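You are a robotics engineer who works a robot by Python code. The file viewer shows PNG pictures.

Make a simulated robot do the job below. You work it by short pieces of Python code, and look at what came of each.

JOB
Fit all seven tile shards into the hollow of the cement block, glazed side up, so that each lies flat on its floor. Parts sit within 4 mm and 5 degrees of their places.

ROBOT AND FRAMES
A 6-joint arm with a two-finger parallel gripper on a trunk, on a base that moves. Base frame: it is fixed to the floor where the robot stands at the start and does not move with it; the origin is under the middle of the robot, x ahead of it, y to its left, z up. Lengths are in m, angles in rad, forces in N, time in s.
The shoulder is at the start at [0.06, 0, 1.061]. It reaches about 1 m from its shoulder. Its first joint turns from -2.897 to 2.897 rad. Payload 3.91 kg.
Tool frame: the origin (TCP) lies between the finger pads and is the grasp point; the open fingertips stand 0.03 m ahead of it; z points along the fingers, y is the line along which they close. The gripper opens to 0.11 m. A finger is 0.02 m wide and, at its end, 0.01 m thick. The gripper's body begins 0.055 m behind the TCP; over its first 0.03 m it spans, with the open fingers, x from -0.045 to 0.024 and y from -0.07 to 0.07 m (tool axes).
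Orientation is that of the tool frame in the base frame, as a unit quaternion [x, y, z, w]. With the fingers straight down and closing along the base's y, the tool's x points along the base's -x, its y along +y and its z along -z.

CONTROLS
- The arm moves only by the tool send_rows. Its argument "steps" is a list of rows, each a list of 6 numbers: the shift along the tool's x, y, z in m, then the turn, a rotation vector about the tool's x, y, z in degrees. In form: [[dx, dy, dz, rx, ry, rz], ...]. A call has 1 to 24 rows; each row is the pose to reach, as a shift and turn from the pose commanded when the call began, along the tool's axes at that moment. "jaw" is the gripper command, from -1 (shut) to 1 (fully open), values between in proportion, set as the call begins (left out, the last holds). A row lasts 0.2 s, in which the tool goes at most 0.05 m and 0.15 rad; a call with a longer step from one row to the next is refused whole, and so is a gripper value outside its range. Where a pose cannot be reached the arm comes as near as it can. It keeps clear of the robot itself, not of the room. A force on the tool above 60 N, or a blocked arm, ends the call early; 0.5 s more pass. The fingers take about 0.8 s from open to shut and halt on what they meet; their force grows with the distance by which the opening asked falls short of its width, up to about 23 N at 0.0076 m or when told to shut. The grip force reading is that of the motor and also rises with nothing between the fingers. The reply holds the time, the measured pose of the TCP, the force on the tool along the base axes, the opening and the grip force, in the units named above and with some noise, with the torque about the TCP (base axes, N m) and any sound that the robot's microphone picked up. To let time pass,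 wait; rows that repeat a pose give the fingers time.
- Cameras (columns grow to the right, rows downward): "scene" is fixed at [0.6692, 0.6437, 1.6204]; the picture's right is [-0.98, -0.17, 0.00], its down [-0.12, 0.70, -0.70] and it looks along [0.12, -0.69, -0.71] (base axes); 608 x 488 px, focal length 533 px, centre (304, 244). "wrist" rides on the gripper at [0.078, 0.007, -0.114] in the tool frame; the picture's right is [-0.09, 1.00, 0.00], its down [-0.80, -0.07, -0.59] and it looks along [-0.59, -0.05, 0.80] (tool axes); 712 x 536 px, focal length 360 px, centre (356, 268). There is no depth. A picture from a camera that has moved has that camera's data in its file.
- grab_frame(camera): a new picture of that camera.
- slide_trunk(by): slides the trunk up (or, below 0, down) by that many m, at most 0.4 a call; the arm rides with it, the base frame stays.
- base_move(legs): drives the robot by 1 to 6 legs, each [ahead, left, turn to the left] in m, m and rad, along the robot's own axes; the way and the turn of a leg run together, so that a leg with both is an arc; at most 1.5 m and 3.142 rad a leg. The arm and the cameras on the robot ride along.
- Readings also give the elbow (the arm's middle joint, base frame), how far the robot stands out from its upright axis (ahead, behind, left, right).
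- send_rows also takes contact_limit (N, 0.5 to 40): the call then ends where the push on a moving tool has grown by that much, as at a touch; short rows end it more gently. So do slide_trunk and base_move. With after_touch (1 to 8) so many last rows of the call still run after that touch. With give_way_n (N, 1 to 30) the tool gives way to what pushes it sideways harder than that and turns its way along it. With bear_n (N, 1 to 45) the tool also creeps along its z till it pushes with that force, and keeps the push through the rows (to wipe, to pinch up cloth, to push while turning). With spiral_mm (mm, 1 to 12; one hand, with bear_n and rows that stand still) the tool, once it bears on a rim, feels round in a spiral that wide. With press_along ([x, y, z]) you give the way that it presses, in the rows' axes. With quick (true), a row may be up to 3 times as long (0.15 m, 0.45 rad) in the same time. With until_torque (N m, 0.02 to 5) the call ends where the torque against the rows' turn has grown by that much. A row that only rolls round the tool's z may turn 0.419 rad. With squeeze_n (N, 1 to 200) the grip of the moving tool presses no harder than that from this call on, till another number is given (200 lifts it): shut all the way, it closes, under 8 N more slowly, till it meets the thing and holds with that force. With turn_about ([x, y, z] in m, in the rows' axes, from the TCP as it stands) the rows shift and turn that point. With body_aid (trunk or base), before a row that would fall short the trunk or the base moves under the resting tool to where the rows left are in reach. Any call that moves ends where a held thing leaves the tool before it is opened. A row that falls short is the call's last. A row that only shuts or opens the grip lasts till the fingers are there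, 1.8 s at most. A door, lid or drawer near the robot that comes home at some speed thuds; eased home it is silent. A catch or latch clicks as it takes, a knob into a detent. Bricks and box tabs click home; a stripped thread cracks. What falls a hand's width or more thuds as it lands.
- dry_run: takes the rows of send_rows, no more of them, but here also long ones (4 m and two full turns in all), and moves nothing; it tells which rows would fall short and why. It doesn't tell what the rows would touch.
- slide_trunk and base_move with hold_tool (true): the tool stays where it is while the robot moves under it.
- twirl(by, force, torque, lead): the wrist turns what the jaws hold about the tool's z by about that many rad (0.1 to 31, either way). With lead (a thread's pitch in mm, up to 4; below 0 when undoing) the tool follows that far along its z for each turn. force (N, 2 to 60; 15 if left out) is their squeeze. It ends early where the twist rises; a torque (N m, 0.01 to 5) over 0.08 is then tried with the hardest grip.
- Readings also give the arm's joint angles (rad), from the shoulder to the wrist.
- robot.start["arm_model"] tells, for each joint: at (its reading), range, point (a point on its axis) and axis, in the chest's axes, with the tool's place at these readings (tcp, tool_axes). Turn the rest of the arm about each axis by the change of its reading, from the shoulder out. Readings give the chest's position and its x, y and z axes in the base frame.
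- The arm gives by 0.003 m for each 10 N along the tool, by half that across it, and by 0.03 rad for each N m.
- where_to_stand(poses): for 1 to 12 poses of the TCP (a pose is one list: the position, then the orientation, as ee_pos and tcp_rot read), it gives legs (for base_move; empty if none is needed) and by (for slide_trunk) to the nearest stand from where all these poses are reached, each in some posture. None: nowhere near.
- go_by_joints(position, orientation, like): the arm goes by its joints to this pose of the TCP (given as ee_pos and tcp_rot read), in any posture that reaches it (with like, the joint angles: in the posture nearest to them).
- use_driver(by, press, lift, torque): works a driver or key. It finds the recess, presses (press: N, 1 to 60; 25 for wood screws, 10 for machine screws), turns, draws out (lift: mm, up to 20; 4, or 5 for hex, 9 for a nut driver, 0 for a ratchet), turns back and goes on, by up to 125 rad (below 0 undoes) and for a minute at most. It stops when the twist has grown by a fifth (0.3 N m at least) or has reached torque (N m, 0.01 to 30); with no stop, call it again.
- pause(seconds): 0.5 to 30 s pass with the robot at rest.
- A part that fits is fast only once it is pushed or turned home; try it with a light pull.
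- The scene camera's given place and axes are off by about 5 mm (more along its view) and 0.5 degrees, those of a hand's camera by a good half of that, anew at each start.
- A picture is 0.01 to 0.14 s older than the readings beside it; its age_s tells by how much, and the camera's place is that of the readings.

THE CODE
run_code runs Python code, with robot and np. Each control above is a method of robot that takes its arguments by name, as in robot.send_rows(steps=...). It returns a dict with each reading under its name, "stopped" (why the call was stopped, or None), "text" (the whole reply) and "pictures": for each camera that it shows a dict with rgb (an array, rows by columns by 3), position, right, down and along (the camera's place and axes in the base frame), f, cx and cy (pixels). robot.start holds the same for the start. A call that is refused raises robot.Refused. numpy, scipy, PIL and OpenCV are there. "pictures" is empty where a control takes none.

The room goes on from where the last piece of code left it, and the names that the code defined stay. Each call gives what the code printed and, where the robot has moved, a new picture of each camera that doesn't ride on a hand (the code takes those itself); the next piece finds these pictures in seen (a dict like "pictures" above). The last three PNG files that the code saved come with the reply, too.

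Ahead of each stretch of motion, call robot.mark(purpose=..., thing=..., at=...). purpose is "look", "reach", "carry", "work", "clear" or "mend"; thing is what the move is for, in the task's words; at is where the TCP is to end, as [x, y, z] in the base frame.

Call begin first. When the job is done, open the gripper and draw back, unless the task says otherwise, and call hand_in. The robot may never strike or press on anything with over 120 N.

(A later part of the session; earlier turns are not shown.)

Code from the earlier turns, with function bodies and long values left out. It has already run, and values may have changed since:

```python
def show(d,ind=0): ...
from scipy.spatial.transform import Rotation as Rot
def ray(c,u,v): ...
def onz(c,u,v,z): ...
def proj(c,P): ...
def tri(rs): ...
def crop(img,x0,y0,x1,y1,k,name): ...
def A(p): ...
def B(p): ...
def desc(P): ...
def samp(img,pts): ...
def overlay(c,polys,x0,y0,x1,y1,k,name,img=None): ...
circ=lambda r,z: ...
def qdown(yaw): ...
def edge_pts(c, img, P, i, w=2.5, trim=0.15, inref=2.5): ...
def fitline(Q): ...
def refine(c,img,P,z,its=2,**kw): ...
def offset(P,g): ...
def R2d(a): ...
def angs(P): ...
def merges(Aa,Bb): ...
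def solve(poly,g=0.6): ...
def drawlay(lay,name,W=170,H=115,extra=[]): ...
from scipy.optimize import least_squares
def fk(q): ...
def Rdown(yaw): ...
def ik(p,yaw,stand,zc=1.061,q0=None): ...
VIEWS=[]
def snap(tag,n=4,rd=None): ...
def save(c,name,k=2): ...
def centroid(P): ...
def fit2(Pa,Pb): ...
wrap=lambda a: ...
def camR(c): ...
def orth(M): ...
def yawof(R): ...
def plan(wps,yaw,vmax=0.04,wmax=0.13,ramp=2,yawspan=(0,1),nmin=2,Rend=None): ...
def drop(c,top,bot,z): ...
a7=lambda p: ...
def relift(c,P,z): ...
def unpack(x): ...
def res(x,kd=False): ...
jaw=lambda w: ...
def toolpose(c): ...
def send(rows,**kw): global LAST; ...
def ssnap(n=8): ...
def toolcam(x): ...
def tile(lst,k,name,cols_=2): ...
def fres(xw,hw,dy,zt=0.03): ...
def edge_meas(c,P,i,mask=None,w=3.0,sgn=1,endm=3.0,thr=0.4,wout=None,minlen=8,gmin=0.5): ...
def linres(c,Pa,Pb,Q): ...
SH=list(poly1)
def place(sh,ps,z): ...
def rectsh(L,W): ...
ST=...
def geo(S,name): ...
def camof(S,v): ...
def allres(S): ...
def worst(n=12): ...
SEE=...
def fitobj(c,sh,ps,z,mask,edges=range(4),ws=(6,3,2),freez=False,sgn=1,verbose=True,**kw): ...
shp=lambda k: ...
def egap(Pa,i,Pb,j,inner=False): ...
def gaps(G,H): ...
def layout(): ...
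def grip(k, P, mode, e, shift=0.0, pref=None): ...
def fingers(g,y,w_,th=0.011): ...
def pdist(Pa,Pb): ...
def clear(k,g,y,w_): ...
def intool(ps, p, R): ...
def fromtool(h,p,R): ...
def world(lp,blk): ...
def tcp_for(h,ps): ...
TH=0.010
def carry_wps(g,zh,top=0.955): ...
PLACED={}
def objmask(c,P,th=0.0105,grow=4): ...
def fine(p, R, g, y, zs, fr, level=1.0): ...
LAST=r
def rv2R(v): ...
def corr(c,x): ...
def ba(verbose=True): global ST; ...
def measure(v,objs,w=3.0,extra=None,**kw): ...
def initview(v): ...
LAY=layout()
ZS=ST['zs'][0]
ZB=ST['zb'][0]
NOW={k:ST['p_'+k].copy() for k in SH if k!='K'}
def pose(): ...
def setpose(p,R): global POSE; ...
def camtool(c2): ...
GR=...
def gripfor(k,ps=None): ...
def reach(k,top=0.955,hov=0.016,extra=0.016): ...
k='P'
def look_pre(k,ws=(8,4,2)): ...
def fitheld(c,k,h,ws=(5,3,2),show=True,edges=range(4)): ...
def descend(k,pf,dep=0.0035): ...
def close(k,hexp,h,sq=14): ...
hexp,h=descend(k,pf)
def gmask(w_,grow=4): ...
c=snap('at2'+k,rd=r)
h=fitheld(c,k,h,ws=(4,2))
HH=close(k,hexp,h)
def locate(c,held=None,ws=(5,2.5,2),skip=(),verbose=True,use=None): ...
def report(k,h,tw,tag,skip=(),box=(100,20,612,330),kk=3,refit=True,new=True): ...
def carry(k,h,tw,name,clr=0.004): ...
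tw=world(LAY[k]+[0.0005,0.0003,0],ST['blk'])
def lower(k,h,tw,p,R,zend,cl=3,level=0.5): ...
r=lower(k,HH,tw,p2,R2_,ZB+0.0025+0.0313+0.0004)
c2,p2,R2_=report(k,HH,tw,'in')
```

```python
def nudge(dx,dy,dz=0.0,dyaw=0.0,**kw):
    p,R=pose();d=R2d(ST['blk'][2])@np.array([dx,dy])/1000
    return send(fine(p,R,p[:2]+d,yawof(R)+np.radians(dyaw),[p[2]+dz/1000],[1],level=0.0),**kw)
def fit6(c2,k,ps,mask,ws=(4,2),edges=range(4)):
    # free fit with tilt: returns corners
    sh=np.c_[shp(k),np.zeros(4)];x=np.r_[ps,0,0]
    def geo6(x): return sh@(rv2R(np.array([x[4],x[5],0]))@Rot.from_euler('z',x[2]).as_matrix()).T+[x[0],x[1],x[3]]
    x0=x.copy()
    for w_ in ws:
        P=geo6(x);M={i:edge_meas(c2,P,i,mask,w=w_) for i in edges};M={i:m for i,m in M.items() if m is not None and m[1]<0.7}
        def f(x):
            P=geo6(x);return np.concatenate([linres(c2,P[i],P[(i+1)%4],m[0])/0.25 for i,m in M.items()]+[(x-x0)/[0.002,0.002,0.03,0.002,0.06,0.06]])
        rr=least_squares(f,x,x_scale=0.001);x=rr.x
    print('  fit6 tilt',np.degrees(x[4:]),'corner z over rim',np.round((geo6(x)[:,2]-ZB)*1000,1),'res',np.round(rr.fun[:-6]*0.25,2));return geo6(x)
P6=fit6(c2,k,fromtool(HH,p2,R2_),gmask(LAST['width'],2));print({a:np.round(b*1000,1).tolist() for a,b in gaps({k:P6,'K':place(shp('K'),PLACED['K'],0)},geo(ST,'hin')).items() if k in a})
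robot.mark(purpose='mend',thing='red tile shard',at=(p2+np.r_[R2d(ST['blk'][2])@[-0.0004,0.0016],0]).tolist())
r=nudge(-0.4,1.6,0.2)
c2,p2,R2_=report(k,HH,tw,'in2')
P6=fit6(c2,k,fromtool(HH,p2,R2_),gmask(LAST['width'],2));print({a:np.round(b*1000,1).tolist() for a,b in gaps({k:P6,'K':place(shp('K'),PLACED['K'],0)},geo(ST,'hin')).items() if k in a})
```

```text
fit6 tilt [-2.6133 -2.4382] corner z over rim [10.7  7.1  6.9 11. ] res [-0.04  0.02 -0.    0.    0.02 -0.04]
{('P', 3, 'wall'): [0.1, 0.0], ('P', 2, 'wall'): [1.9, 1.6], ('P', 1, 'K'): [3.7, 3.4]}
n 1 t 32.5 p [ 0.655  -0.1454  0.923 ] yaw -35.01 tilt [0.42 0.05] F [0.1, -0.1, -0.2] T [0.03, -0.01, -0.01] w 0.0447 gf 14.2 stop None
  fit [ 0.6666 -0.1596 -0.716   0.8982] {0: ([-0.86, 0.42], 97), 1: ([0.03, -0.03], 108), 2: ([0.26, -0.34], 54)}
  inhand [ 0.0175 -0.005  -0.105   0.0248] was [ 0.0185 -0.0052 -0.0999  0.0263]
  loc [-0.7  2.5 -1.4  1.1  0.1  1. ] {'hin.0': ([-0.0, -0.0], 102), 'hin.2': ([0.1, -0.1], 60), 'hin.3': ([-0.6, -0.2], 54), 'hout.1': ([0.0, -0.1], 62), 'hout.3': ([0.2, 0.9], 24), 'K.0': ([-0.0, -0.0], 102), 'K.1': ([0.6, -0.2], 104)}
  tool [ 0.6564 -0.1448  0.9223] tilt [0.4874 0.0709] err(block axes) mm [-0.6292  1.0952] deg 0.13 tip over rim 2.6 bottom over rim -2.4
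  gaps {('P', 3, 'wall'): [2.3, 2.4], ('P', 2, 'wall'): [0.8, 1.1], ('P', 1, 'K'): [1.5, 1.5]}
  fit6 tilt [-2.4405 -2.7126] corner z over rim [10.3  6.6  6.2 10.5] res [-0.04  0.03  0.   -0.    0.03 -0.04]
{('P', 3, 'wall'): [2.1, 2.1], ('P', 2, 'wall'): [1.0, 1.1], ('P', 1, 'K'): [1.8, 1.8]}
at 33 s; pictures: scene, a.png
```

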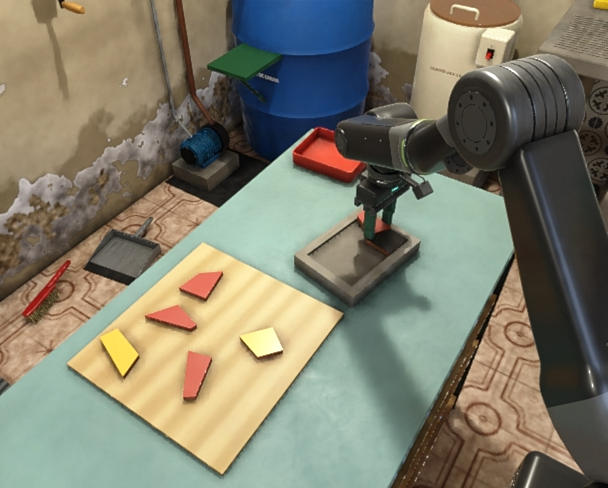

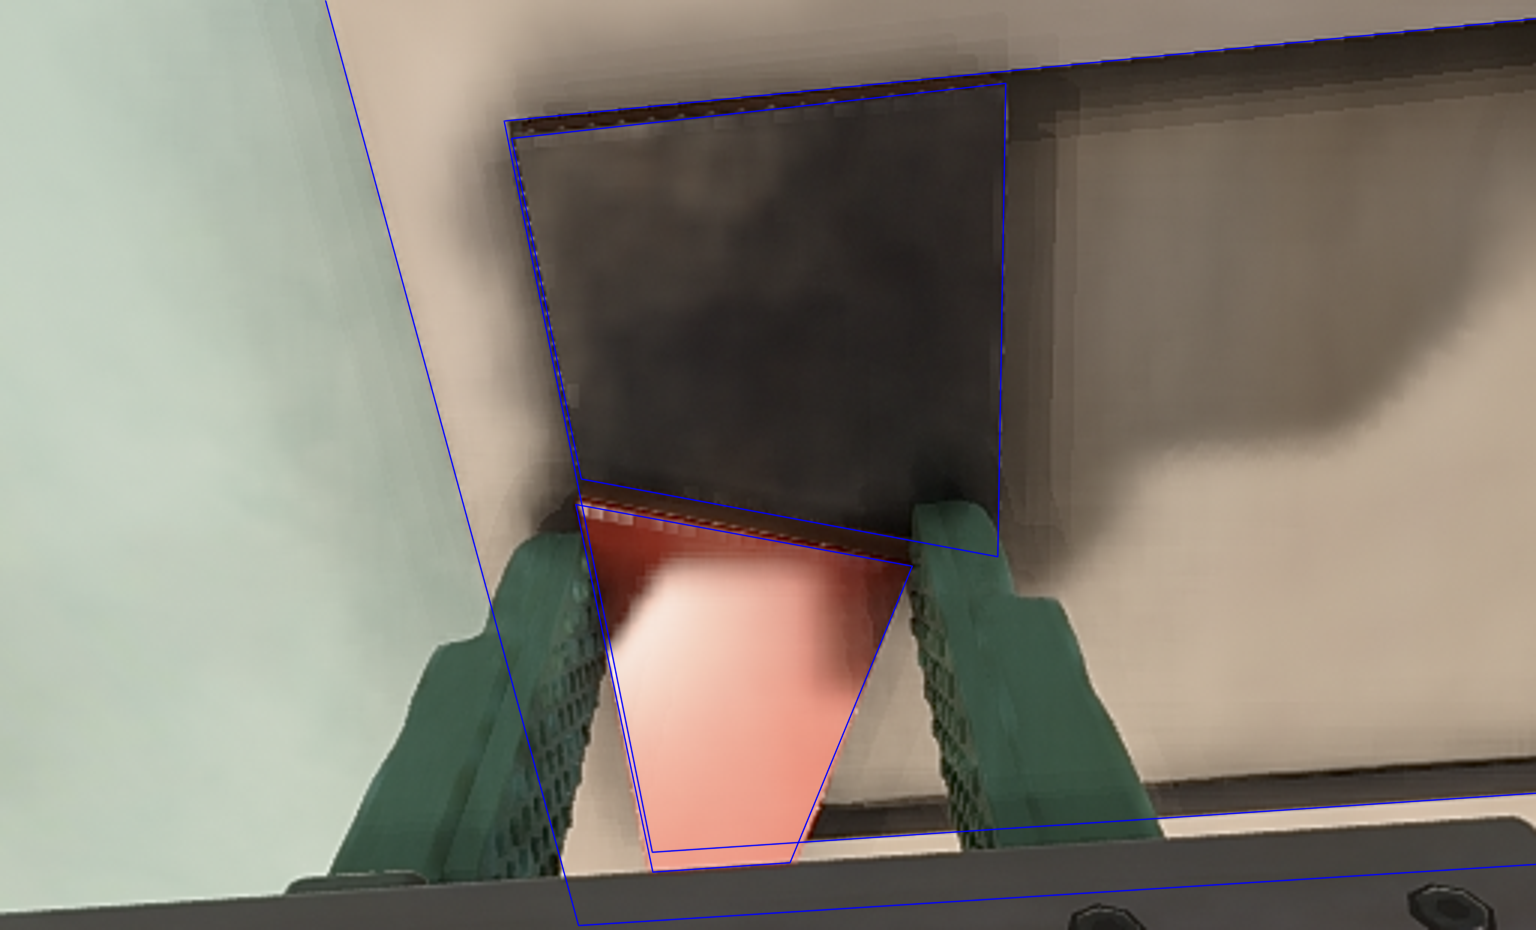

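```python
def release(k,h,name,op=0.007):
    p,R=pose();ps=fromtool(h,p,R)
    robot.mark(purpose='clear',thing=name,at=(p+[0,0,0.03]).tolist())
    r=send([[0]*6],jaw=jaw(LAST['width']+op))
    return after(k,ps)
def after(k,ps,skip=(),new=True):
    c=snap('rel'+k,rd=LAST) if new else VIEWS[-1]
    PLACED.pop(k,None)
    c2,p2,R2_=locate(c,place(shp(k),ps,ZB+0.0025),skip=skip);setpose(p2,R2_)
    pf=fitobj(c2,shp(k),ps[:3],ZB+0.0025,gmask(LAST['width'],2),freez=False,ws=(4,2.5,2))
    fit6(c2,k,pf,gmask(LAST['width'],2),ws=(2,))
    PLACED[k]=pf
    G={m:place(shp(m),q,0) for m,q in PLACED.items()}
    print('  gaps',{a:np.round(b*1000,1).tolist() for a,b in gaps(G,geo(ST,'hin')).items() if k in a})
    t=world(LAY[k],ST['blk']);print('  off place mm',R2d(-ST['blk'][2])@(pf[:2]-t[:2])*1000,'deg',np.degrees(wrap(pf[2]-t[2])))
    im=255*(c['rgb']/255)**0.7
    overlay(c2,[geo(ST,'hin'),geo(ST,'hout')]+[place(shp(m),q,q[3]) for m,q in PLACED.items()],100,20,612,330,3,'a.png',img=im)
    crop(im,200,100,500,320,5,'b.png')
    return pf
pf=release(k,HH,'red tile shard')
```

```text
n 1 t 33.3 p [ 0.6569 -0.1444  0.9235] yaw -34.92 tilt [0.33 0.09] F [0.0, -0.4, -0.1] T [0.0, 0.03, -0.02] w 0.0516 gf 0.0 stop None
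['mean force: [0.09, -0.25, -0.06]']
  loc [-0.8  1.9 -0.2 -0.9 -0.5  1.3] {'hin.0': ([-0.1, -0.1], 102), 'hin.2': ([0.1, -0.1], 61), 'hin.3': ([-0.5, -0.1], 53), 'hout.1': ([-0.3, -0.3], 58), 'hout.3': ([0.3, 0.9], 24), 'K.0': ([0.1, -0.1], 98), 'K.1': ([0.5, -0.1], 113), 'K.2': ([0.6, 0.1], 97)}
  fit [ 0.67   -0.1603 -0.7039  0.8909] {0: ([-0.19, -0.01], 99), 1: ([-0.04, -0.1], 110), 2: ([-0.05, -0.16], 118), 3: ([-0.05, -0.07], 44)}
  fit6 tilt [ 0.1048 -0.0933] corner z over rim [2.8 2.8 2.7 2.7] res [-0.13  0.05  0.01  0.    0.04 -0.1   0.02  0.04]
  gaps {('P', 3, 'wall'): [0.9, 1.1], ('P', 2, 'wall'): [0.8, 1.4], ('P', 1, 'K'): [2.6, 2.8]}
  off place mm [0.0114 0.0908] deg 0.3791615558217185
at 33 s; pictures: scene, a.png, b.png
```

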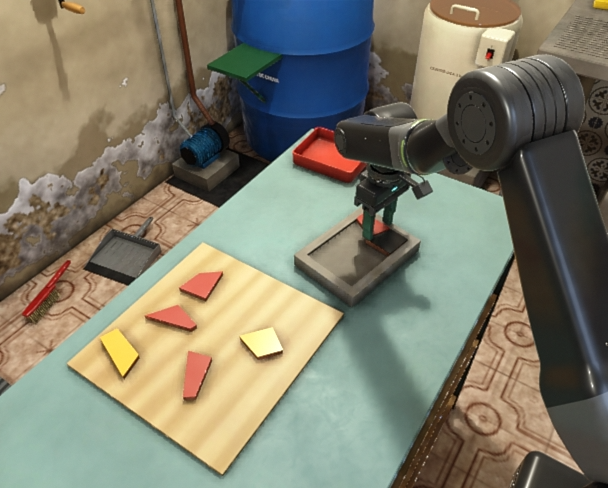

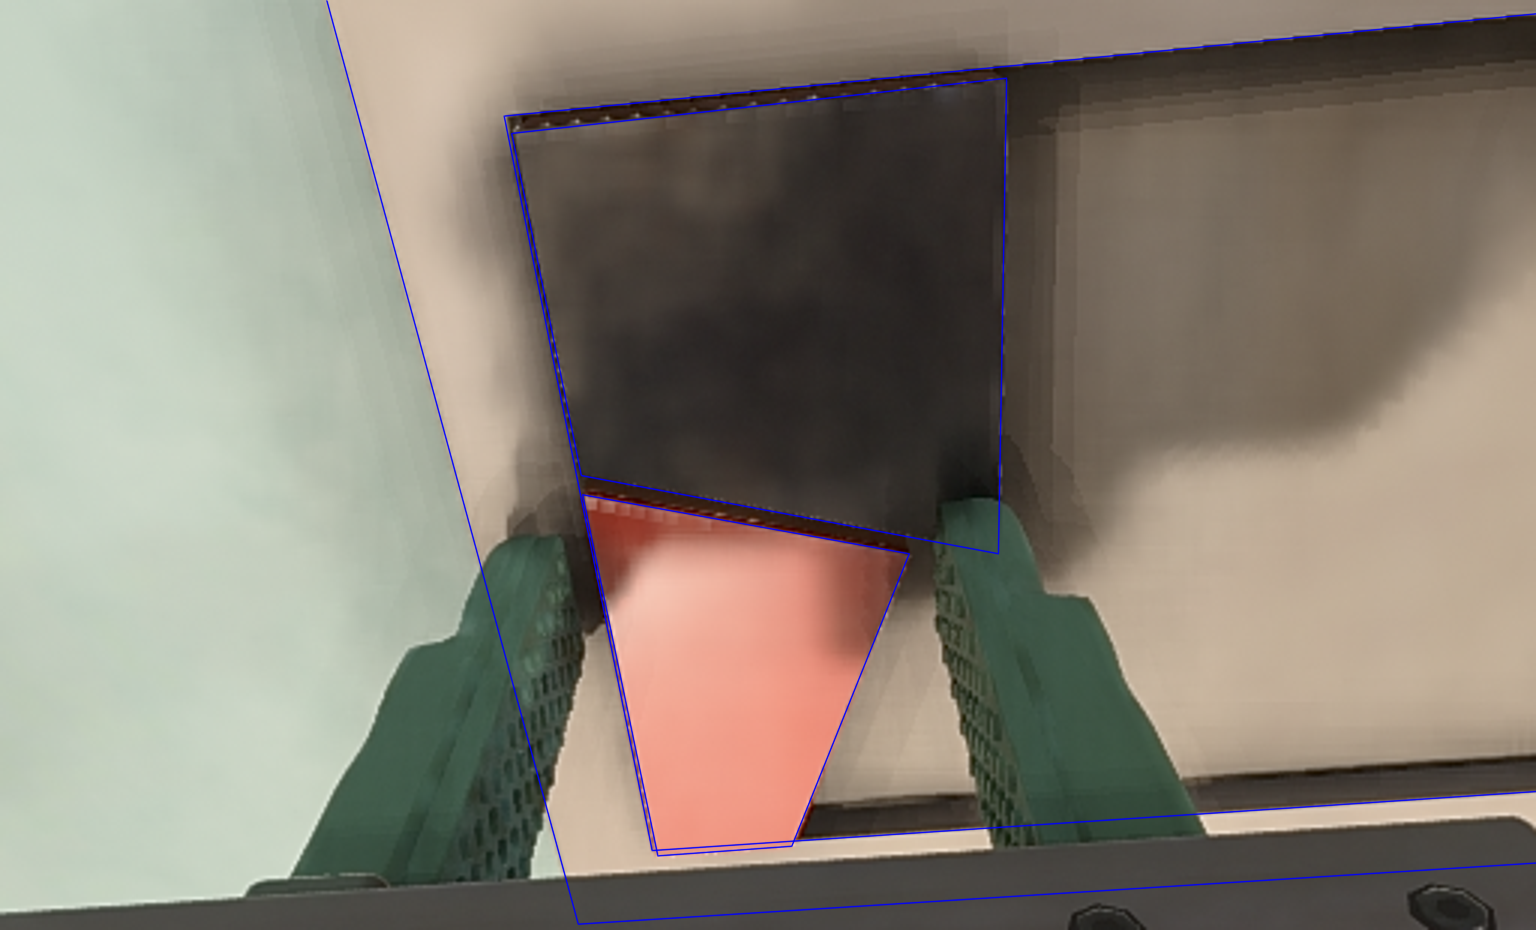

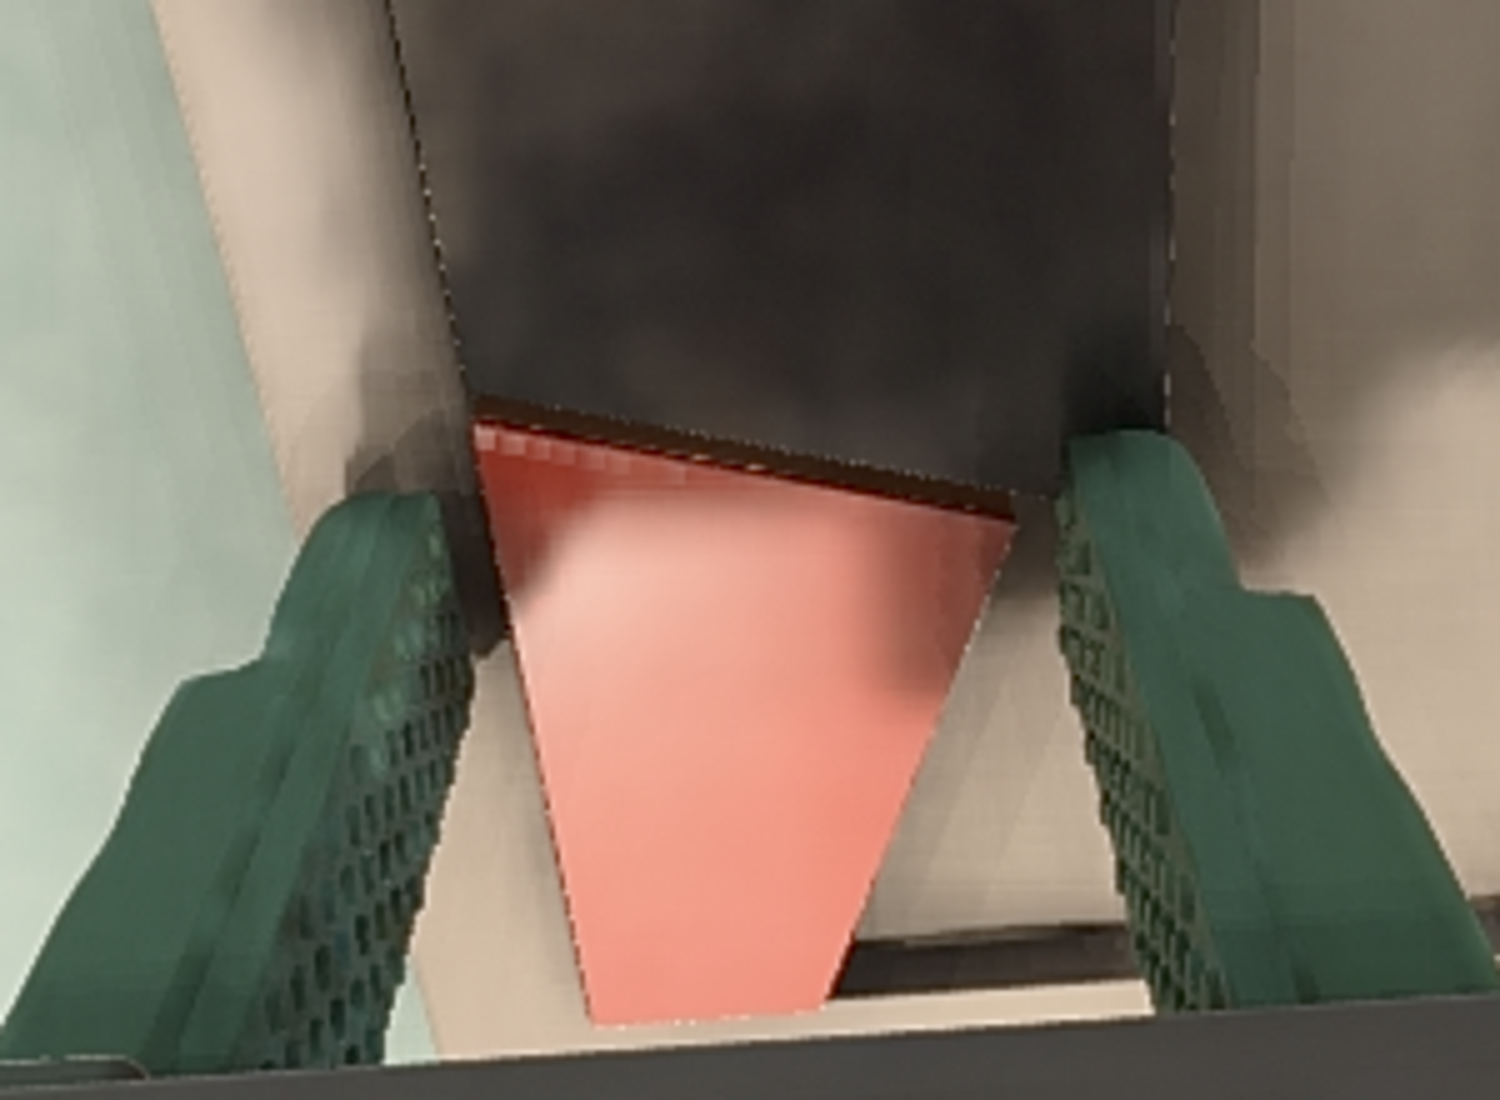

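```python
GR['Y1']=(3,'par',-0.005,-19)
k='Y1';rows,g,y,wd=reach(k);t=robot.dry_run(steps=rows)['text'];print(t);assert 'every row is in reach' in t
robot.mark(purpose='reach',thing='long yellow tile shard',at=[float(g[0]),float(g[1]),float(ZS+0.027)])
r=send(rows,jaw=jaw(wd+0.022));print(g,np.degrees(y))
pf=look_pre(k)
```

```text
every row is in reach
n 17 t 38.0 p [1.0592 0.1996 0.9225] yaw -40.64 tilt [-0.39 -0.12] F [0.1, 0.2, -0.2] T [0.03, -0.02, 0.01] w 0.0568 gf 0.0 stop None
[1.0605 0.2002] -40.33406014031229
  fit [ 1.0557  0.2018 -0.0005  0.8755] {0: ([0.02, -0.13], 112), 1: ([0.58, 0.08], 116), 2: ([-0.06, -0.14], 51), 3: ([0.16, 0.11], 112)}
  was [ 1.0574  0.2042 -0.0038] 0.8774811806093276
at 38 s; pictures: scene, a.png
```

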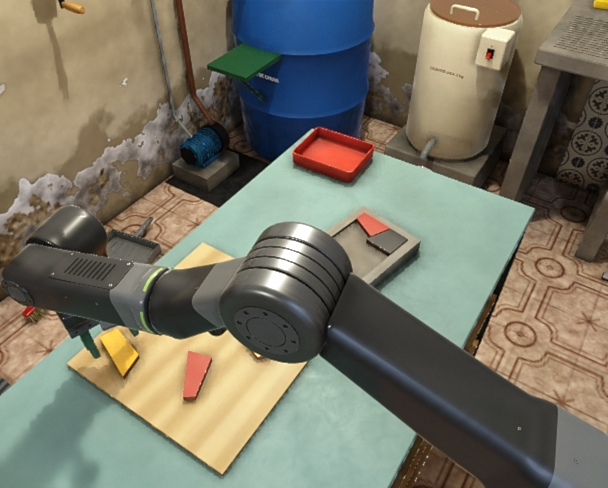

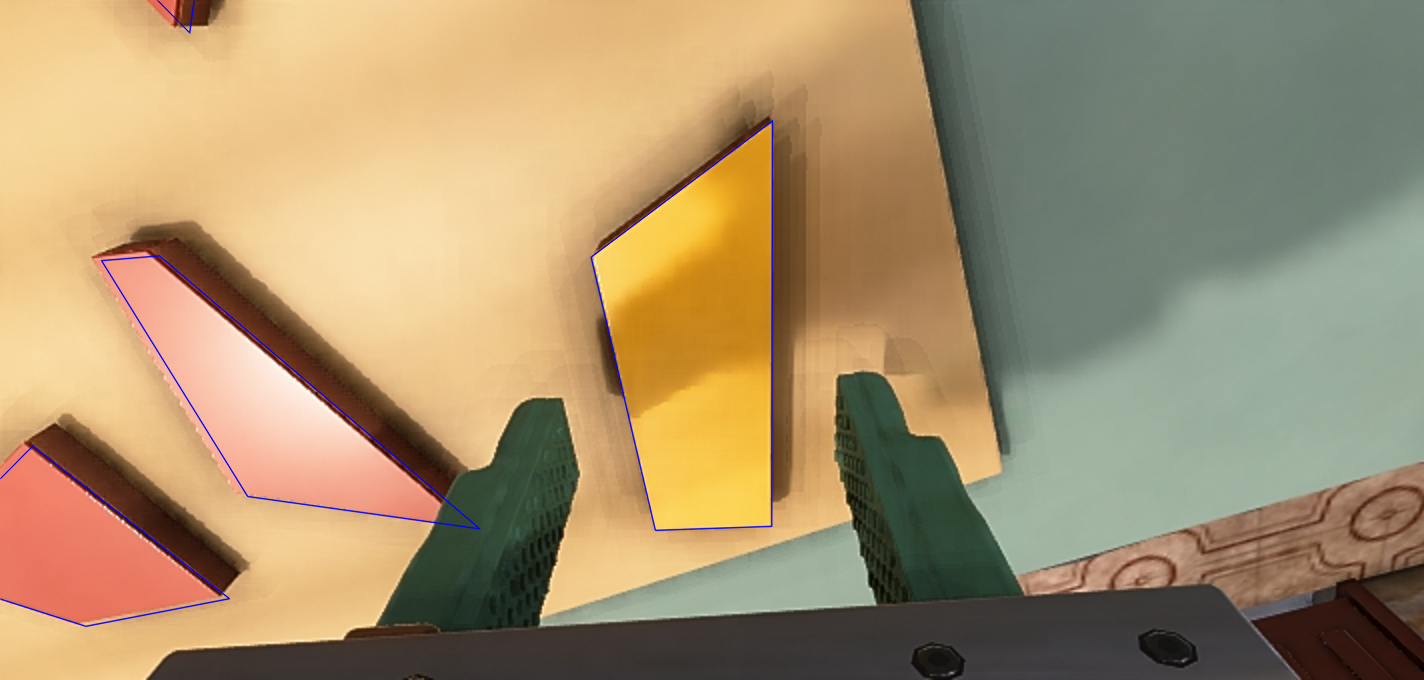

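```python
def addview(v,objs,ws=(7,3,2)):
    initview(v);SEE[v]=objs
    for w_ in ws:
        measure(v,objs,w=w_);ba(verbose=False)
def sync():
    global ZS,ZB,LAY
    ZS=ST['zs'][0];ZB=ST['zb'][0]
    for m in NOW: NOW[m]=ST['p_'+m].copy()
    for m in PLACED: PLACED[m]=np.r_[ST['p_'+m+'_in'],ST['zin'][0]]
    LAY=layout()
tag={c['tag']:i for i,c in enumerate(VIEWS)};print(tag)
ST['p_P_in']=PLACED['P'][:3].copy()
addview(tag['preP'],['P','hin','hout','bd'],ws=(4,2))
addview(tag['relP'],['P_in',('K_in',[0,1]),('hin',[0,2,3]),'hout'],ws=(2,))
addview(tag['preY1'],['Y1','R2','R1','bd'])
ba();worst(8);sync()
for m in SH: print(m,*desc(geo(ST,m)))
v=tag['preY1'];cc=camof(ST,v);setpose(*camtool(cc));print(pose()[0],ST['v%d'%v])
overlay(cc,[geo(ST,m) for m in ['Y1','R2','R1']],0,0,712,340,2,'b.png')
```

```text
{'stand': 0, 'block': 1, 'overK': 2, 'preK': 3, 'preK2': 4, 'atK': 5, 'gripK': 6, 'hoverK': 7, 'inK': 8, 'inK2': 9, 'inK3': 10, 'inK4': 11, 'relK': 12, 'preP': 13, 'atP': 14, 'at2P': 15, 'gripP': 16, 'hoverP': 17, 'inP': 18, 'in2P': 19, 'relP': 20, 'preY1': 21}
chi 168.5 n 533
  xw [-4.   1.6 -1.   1.   1.9  4.4] +- [1.1 0.9 0.9 0.2 0.5 0.9]
  xs [ 8.   3.5  0.9 -1.6 -2.6 -6.2] +- [2.  1.8 1.1 1.8 2.1 1.5]
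  fing [ 9.7  0.7 29.9] +- [0.1 0.2 0.7]
  zs [878.4] +- [1.]
  zb [889.] +- [1.]
  zbd [867.] +- [1.]
  blk [689.9 -92.2 959.9] +- [0.4 0.3 1.2]
  hin [170.8 115.1] +- [0.3 0.2]
  hout [204.5 150. ] +- [0.3 0.3]
  bd [ 918.   146.7 1163.1  339.8  329.4] +- [0.5 0.4 1.1 0.5 0.5]
  zin [891.8] +- [1.]
(0, 'hin', 3, array([1.23, 1.28]), 0.05, 56)
(7, 'hout', 3, array([0.96, 1.08]), 0.1, 51)
(20, 'hout', 3, array([0.34, 0.97]), 0.21, 24)
(12, 'hin', 3, array([-0.94, -0.66]), 0.07, 85)
(8, 'hout', 3, array([0.69, 0.9 ]), 0.12, 38)
(8, 'hin', 3, array([-0.81, -0.41]), 0.07, 84)
(12, 'hout', 3, array([0.57, 0.72]), 0.12, 38)
(7, 'hin', 3, array([-0.63, -0.27]), 0.08, 94)
median 0.1243726100606406
gap [2.7812 1.0784] rms 0.15128282636784535
R1 L [69.7 44.  48.7 57.7] ang [ 84.9  63.9 137.8  73.4] area 2723
K L [58.9 56.2 41.4 60.1] ang [ 72.1  91.   90.3 106.6] area 2849
P L [59.  47.1 68.4 23.8] ang [111.2  85.3  73.5  90. ] area 2201
R2 L [12.1 58.7 60.3 89.5] ang [121.   89.3 108.   41.6] area 2147
Y2 L [43.3 49.8 58.6 53.3] ang [111.   85.5  94.6  68.9] area 2531
Y1 L [43.9 71.6 31.1 94.2] ang [ 58.7 116.1  95.4  89.8] area 2870
R3 L [18.7 72.8 43.  84.8] ang [ 91.  106.   94.1  68.8] area 2357
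[1.0602 0.2002 0.9232] [ 0.      0.0006 -0.0005  0.001   0.0006 -0.0004]
at 38 s; pictures: b.png
```

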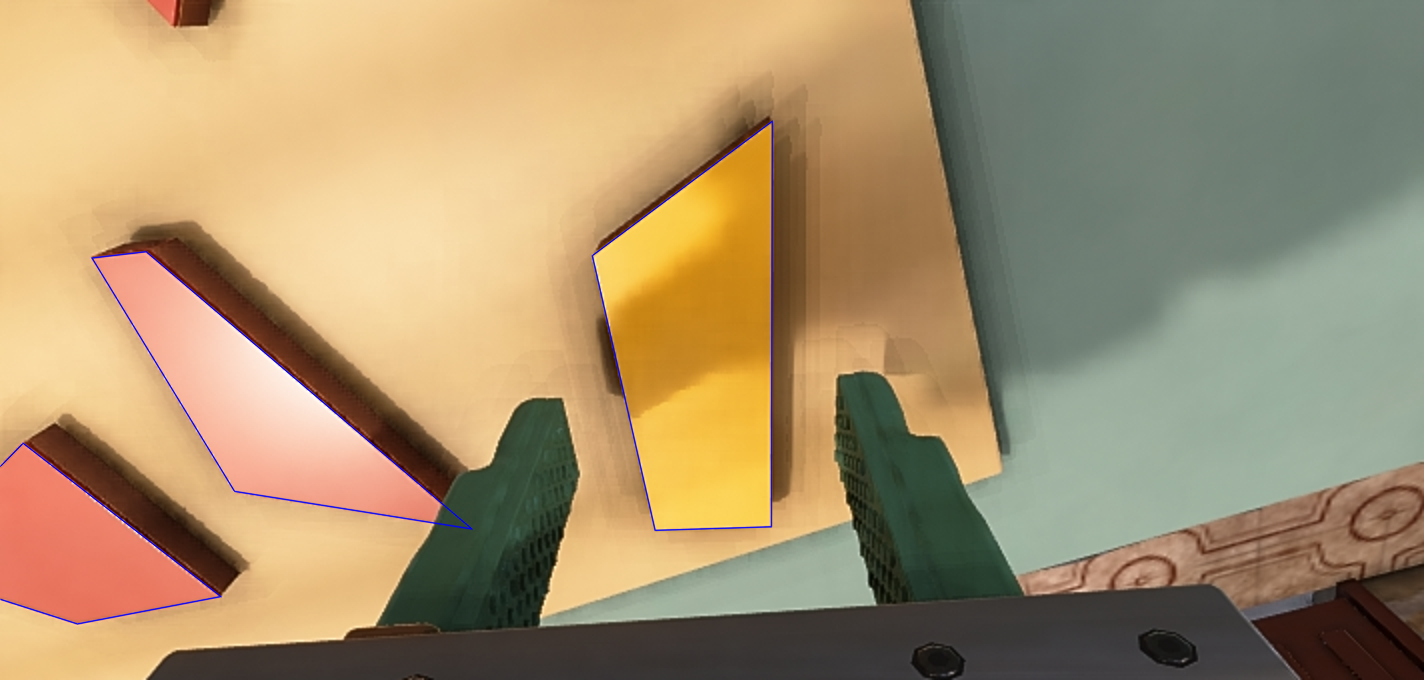

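```python
pf=np.r_[NOW[k],ZS]
hexp,h=descend(k,pf,dep=0.0043)
if 0.0028<0.03-h[3]<0.0055 and abs(h[0]-hexp[0])<0.003: HH=close(k,hexp,h)
```

```text
n 4 t 39.2 p [1.0591 0.1988 0.9023] yaw -40.07 tilt [ 0.1  -0.05] F [0.1, -0.2, -0.1] T [-0.02, -0.02, -0.02] w 0.0568 gf 0.0 stop None
  fit [ 1.0556  0.203  -0.0031  0.8783] {0: ([-0.06, 0.02], 120), 1: ([0.08, 0.07], 118), 2: ([-0.07, -0.02], 60), 3: ([0.16, -0.02], 118)}
  expected [-0.0051  0.001   0.7005  0.0257] got [-0.0054  0.0009  0.6963  0.024 ] pad depth 6.0
at 39 s; pictures: scene, a.png
```

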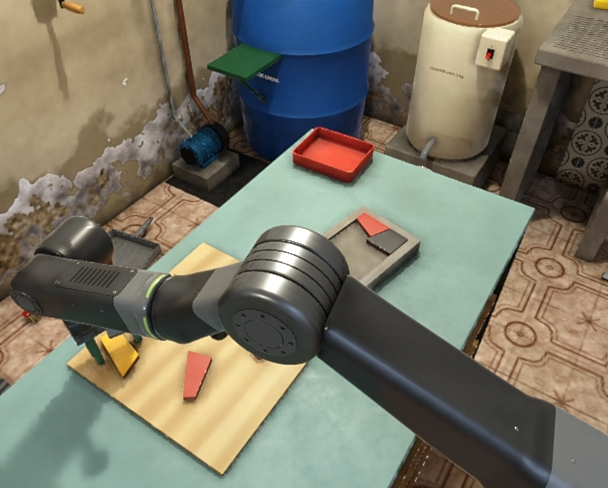

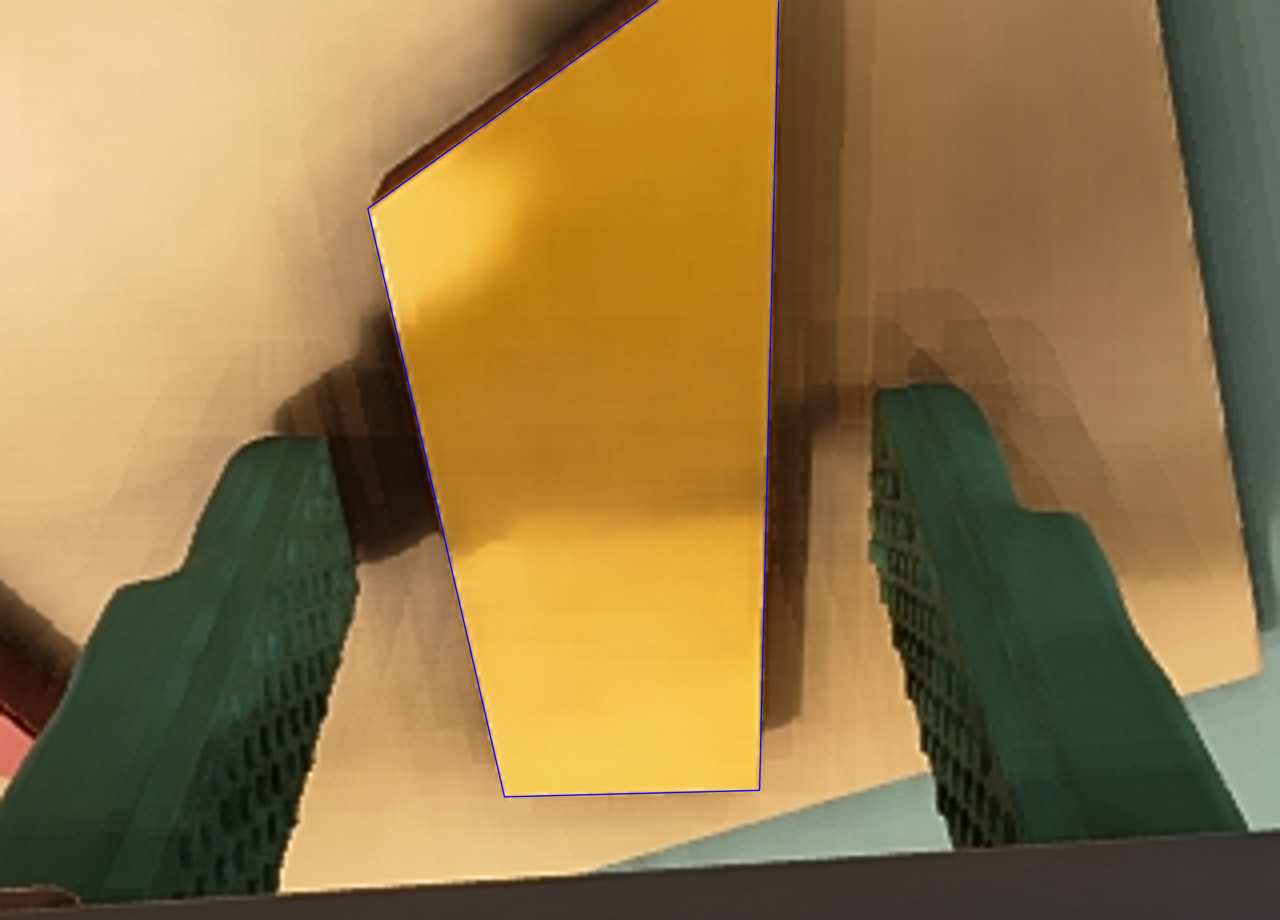

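```python
def close(k,hexp,h,sq=14,dz=0.0):
    rows=[[0,0,dz,0,0,0]]*(1 if dz==0 else 2)
    r=send(rows,jaw=-1,squeeze_n=sq)
    if r['gripper_force']<0.8*sq: r=send([[0]*6],jaw=-1)
    c=snap('grip'+k,rd=r)
    h2=fitheld(c,k,np.r_[h[0],hexp[1],hexp[2],h[3]-dz],ws=(8,3,2));print('  held',h2,'pad depth',round((0.03-h2[3])*1000,1));return h2
HH=close(k,hexp,h,dz=-0.002)
```

```text
n 2 t 40.9 p [1.0609 0.1981 0.9044] yaw -40.14 tilt [-0.04 -0.05] F [0.4, -0.8, -0.6] T [-0.04, 0.03, -0.01] w 0.0347 gf 13.2 stop None
  fit [ 1.0569  0.2027 -0.0051  0.8779] {0: ([-0.02, 0.04], 114), 1: ([-0.04, -0.01], 72), 2: ([0.03, 0.0], 63), 3: ([-0.01, -0.03], 86)}
  held [-0.006   0.0009  0.6955  0.0265] pad depth 3.5
at 41 s; pictures: scene, a.png
```

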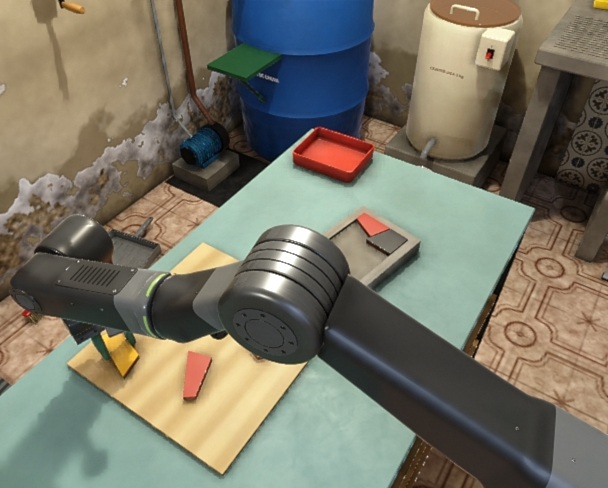

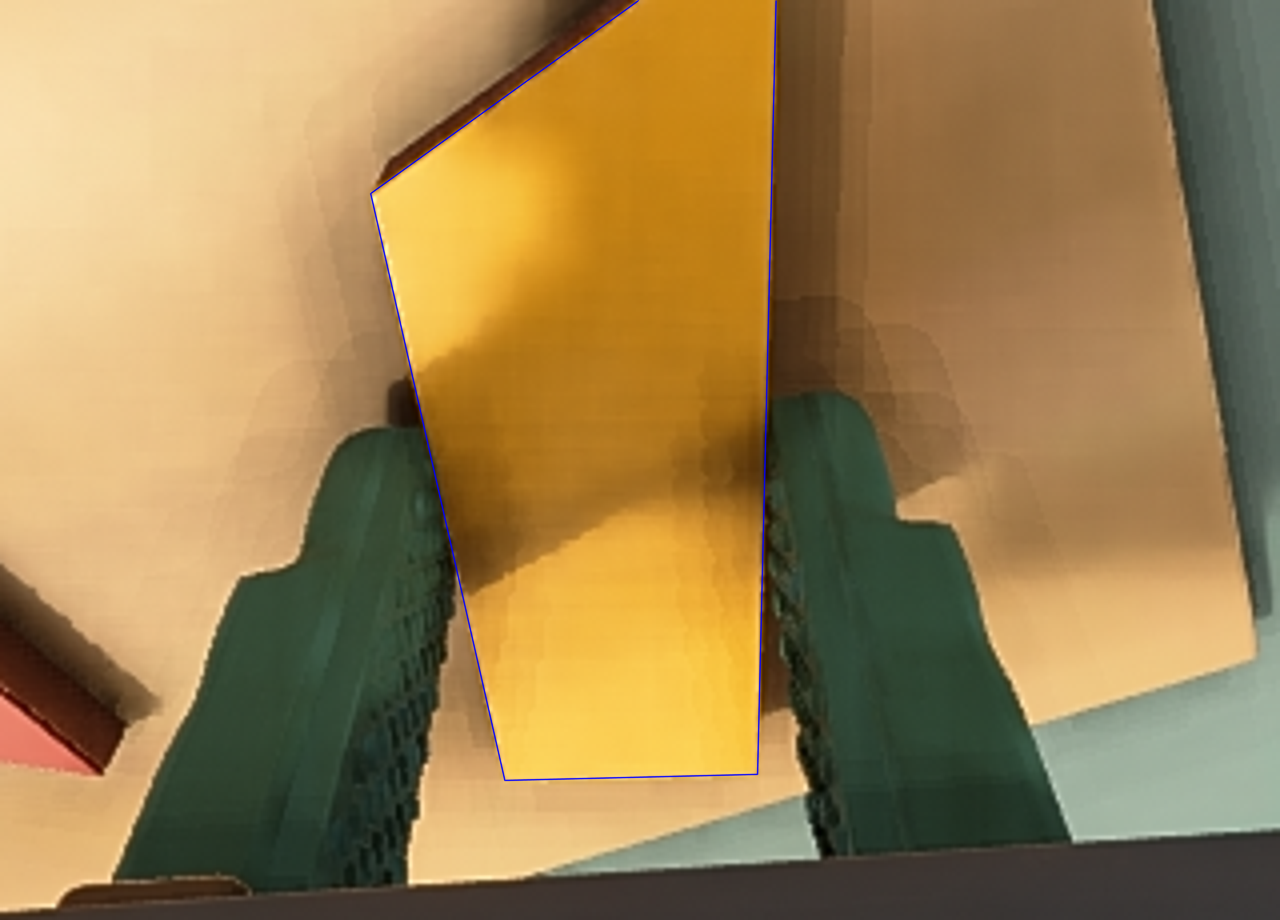

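```python
tw=world(LAY[k],ST['blk']);twa=world(LAY[k]+[-0.0015,-0.0015,0],ST['blk'])
r=carry(k,HH,twa,'long yellow tile shard',clr=0.003)
c2,p2,R2_=report(k,HH,tw,'hover')
P6=fit6(c2,k,fromtool(HH,p2,R2_),gmask(LAST['width'],2))
```

```text
every row is in reach [ 0.685  -0.0329] 57.938743725950665 0.9309827554992919
n 18 t 45.6 p [ 0.684  -0.0306  0.9305] yaw 57.61 tilt [-0.11  0.2 ] F [-1.3, -0.3, -1.6] T [0.05, -0.02, -0.01] w 0.0347 gf 12.7 stop None
  fit [ 0.68   -0.035   1.7011  0.9043] {0: ([0.01, -0.06], 120), 1: ([0.04, 0.11], 71), 2: ([0.0, -0.09], 63), 3: ([0.11, 0.01], 88)}
  inhand [-0.006   0.001   0.6956  0.0262] was [-0.006   0.0009  0.6955  0.0265]
  loc [ 1.5 -0.9 -1.6 -0.1 -0.5 -2. ] {'hin.0': ([0.5, 0.3], 11), 'hin.2': ([-0.4, -0.4], 62), 'hin.3': ([-0.7, -0.6], 25), 'hout.0': ([-0.1, -0.1], 31), 'hout.2': ([0.6, 0.4], 39), 'hout.3': ([0.4, 0.2], 59), 'K.0': ([0.3, -0.2], 112)}
  tool [ 0.6831 -0.0321  0.9317] tilt [-0.0831  0.0714] err(block axes) mm [-1.8761  0.6155] deg -0.28 tip over rim 11.4 bottom over rim 6.2
  gaps {('Y1', 3, 'wall'): [0.5, 0.2], ('Y1', 2, 'wall'): [3.1, 2.8]}
  fit6 tilt [0.1215 0.1971] corner z over rim [16.5 16.3 16.3 16.5] res [ 0.   -0.02 -0.03  0.09 -0.03 -0.    0.08 -0.04]
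at 46 s; pictures: scene, a.png
```

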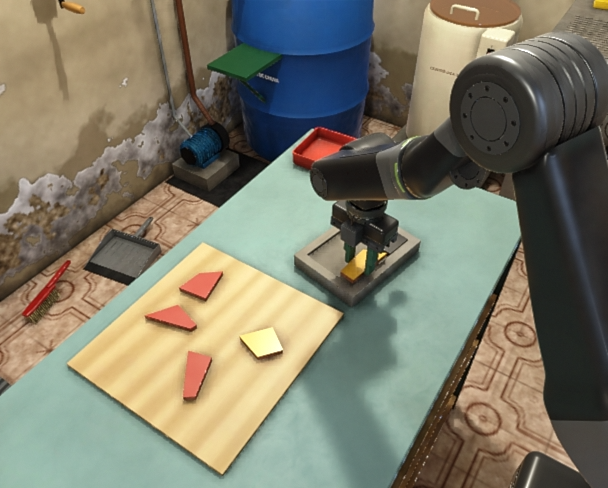

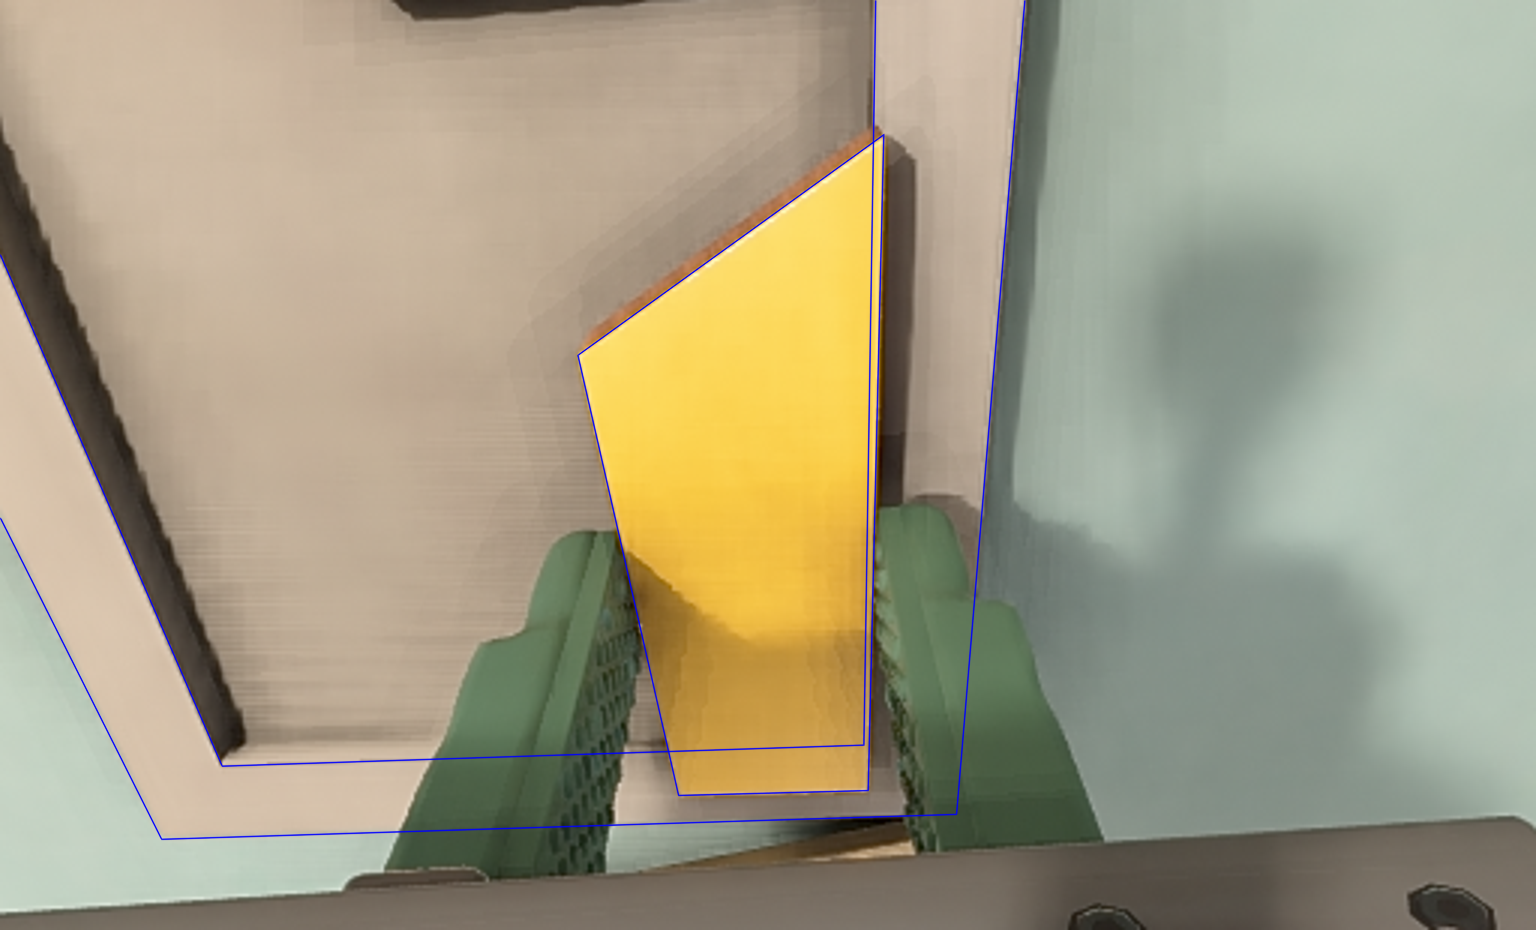

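```python
twa=world(LAY[k]+[-0.001,-0.001,0],ST['blk'])
r=lower(k,HH,twa,p2,R2_,ZB+0.0313+0.001,level=0.0)
c2,p2,R2_=report(k,HH,tw,'in')
P6=fit6(c2,k,fromtool(HH,p2,R2_),gmask(LAST['width'],2))
```

```text
n 4 t 46.8 p [ 0.687  -0.0313  0.9226] yaw 58.08 tilt [0.02 0.24] F [-0.7, -0.6, -0.3] T [-0.01, 0.0, 0.04] w 0.0347 gf 12.5 stop None
  fit [ 0.683  -0.0358  1.7095  0.8965] {0: ([0.01, -0.07], 120), 1: ([0.14, 0.07], 73), 2: ([-0.02, -0.11], 63), 3: ([0.09, 0.06], 88)}
  inhand [-0.006   0.001   0.6958  0.0261] was [-0.006   0.0009  0.6955  0.0265]
  loc [ 0.8 -1.7 -0.4  0.3 -2.2  0.7] {'hin.0': ([0.2, 0.1], 35), 'hin.2': ([-0.3, -0.8], 58), 'hin.3': ([-0.5, -1.1], 18), 'hout.0': ([-0.0, -0.2], 31), 'hout.2': ([0.8, 0.6], 43), 'hout.3': ([-0.3, -0.1], 45), 'K.0': ([0.0, -0.0], 57)}
  tool [ 0.686  -0.0324  0.9206] tilt [0.0713 0.1499] err(block axes) mm [-0.3939 -2.0207] deg 0.11 tip over rim 0.3 bottom over rim -4.9
  gaps {('Y1', 3, 'wall'): [2.9, 3.2], ('Y1', 2, 'wall'): [1.5, 1.5]}
  fit6 tilt [0.2357 0.0598] corner z over rim [5.3 5.2 5.4 5.5] res [ 0.01 -0.02 -0.02  0.05 -0.02  0.    0.04 -0.02]
at 47 s; pictures: scene, a.png
```

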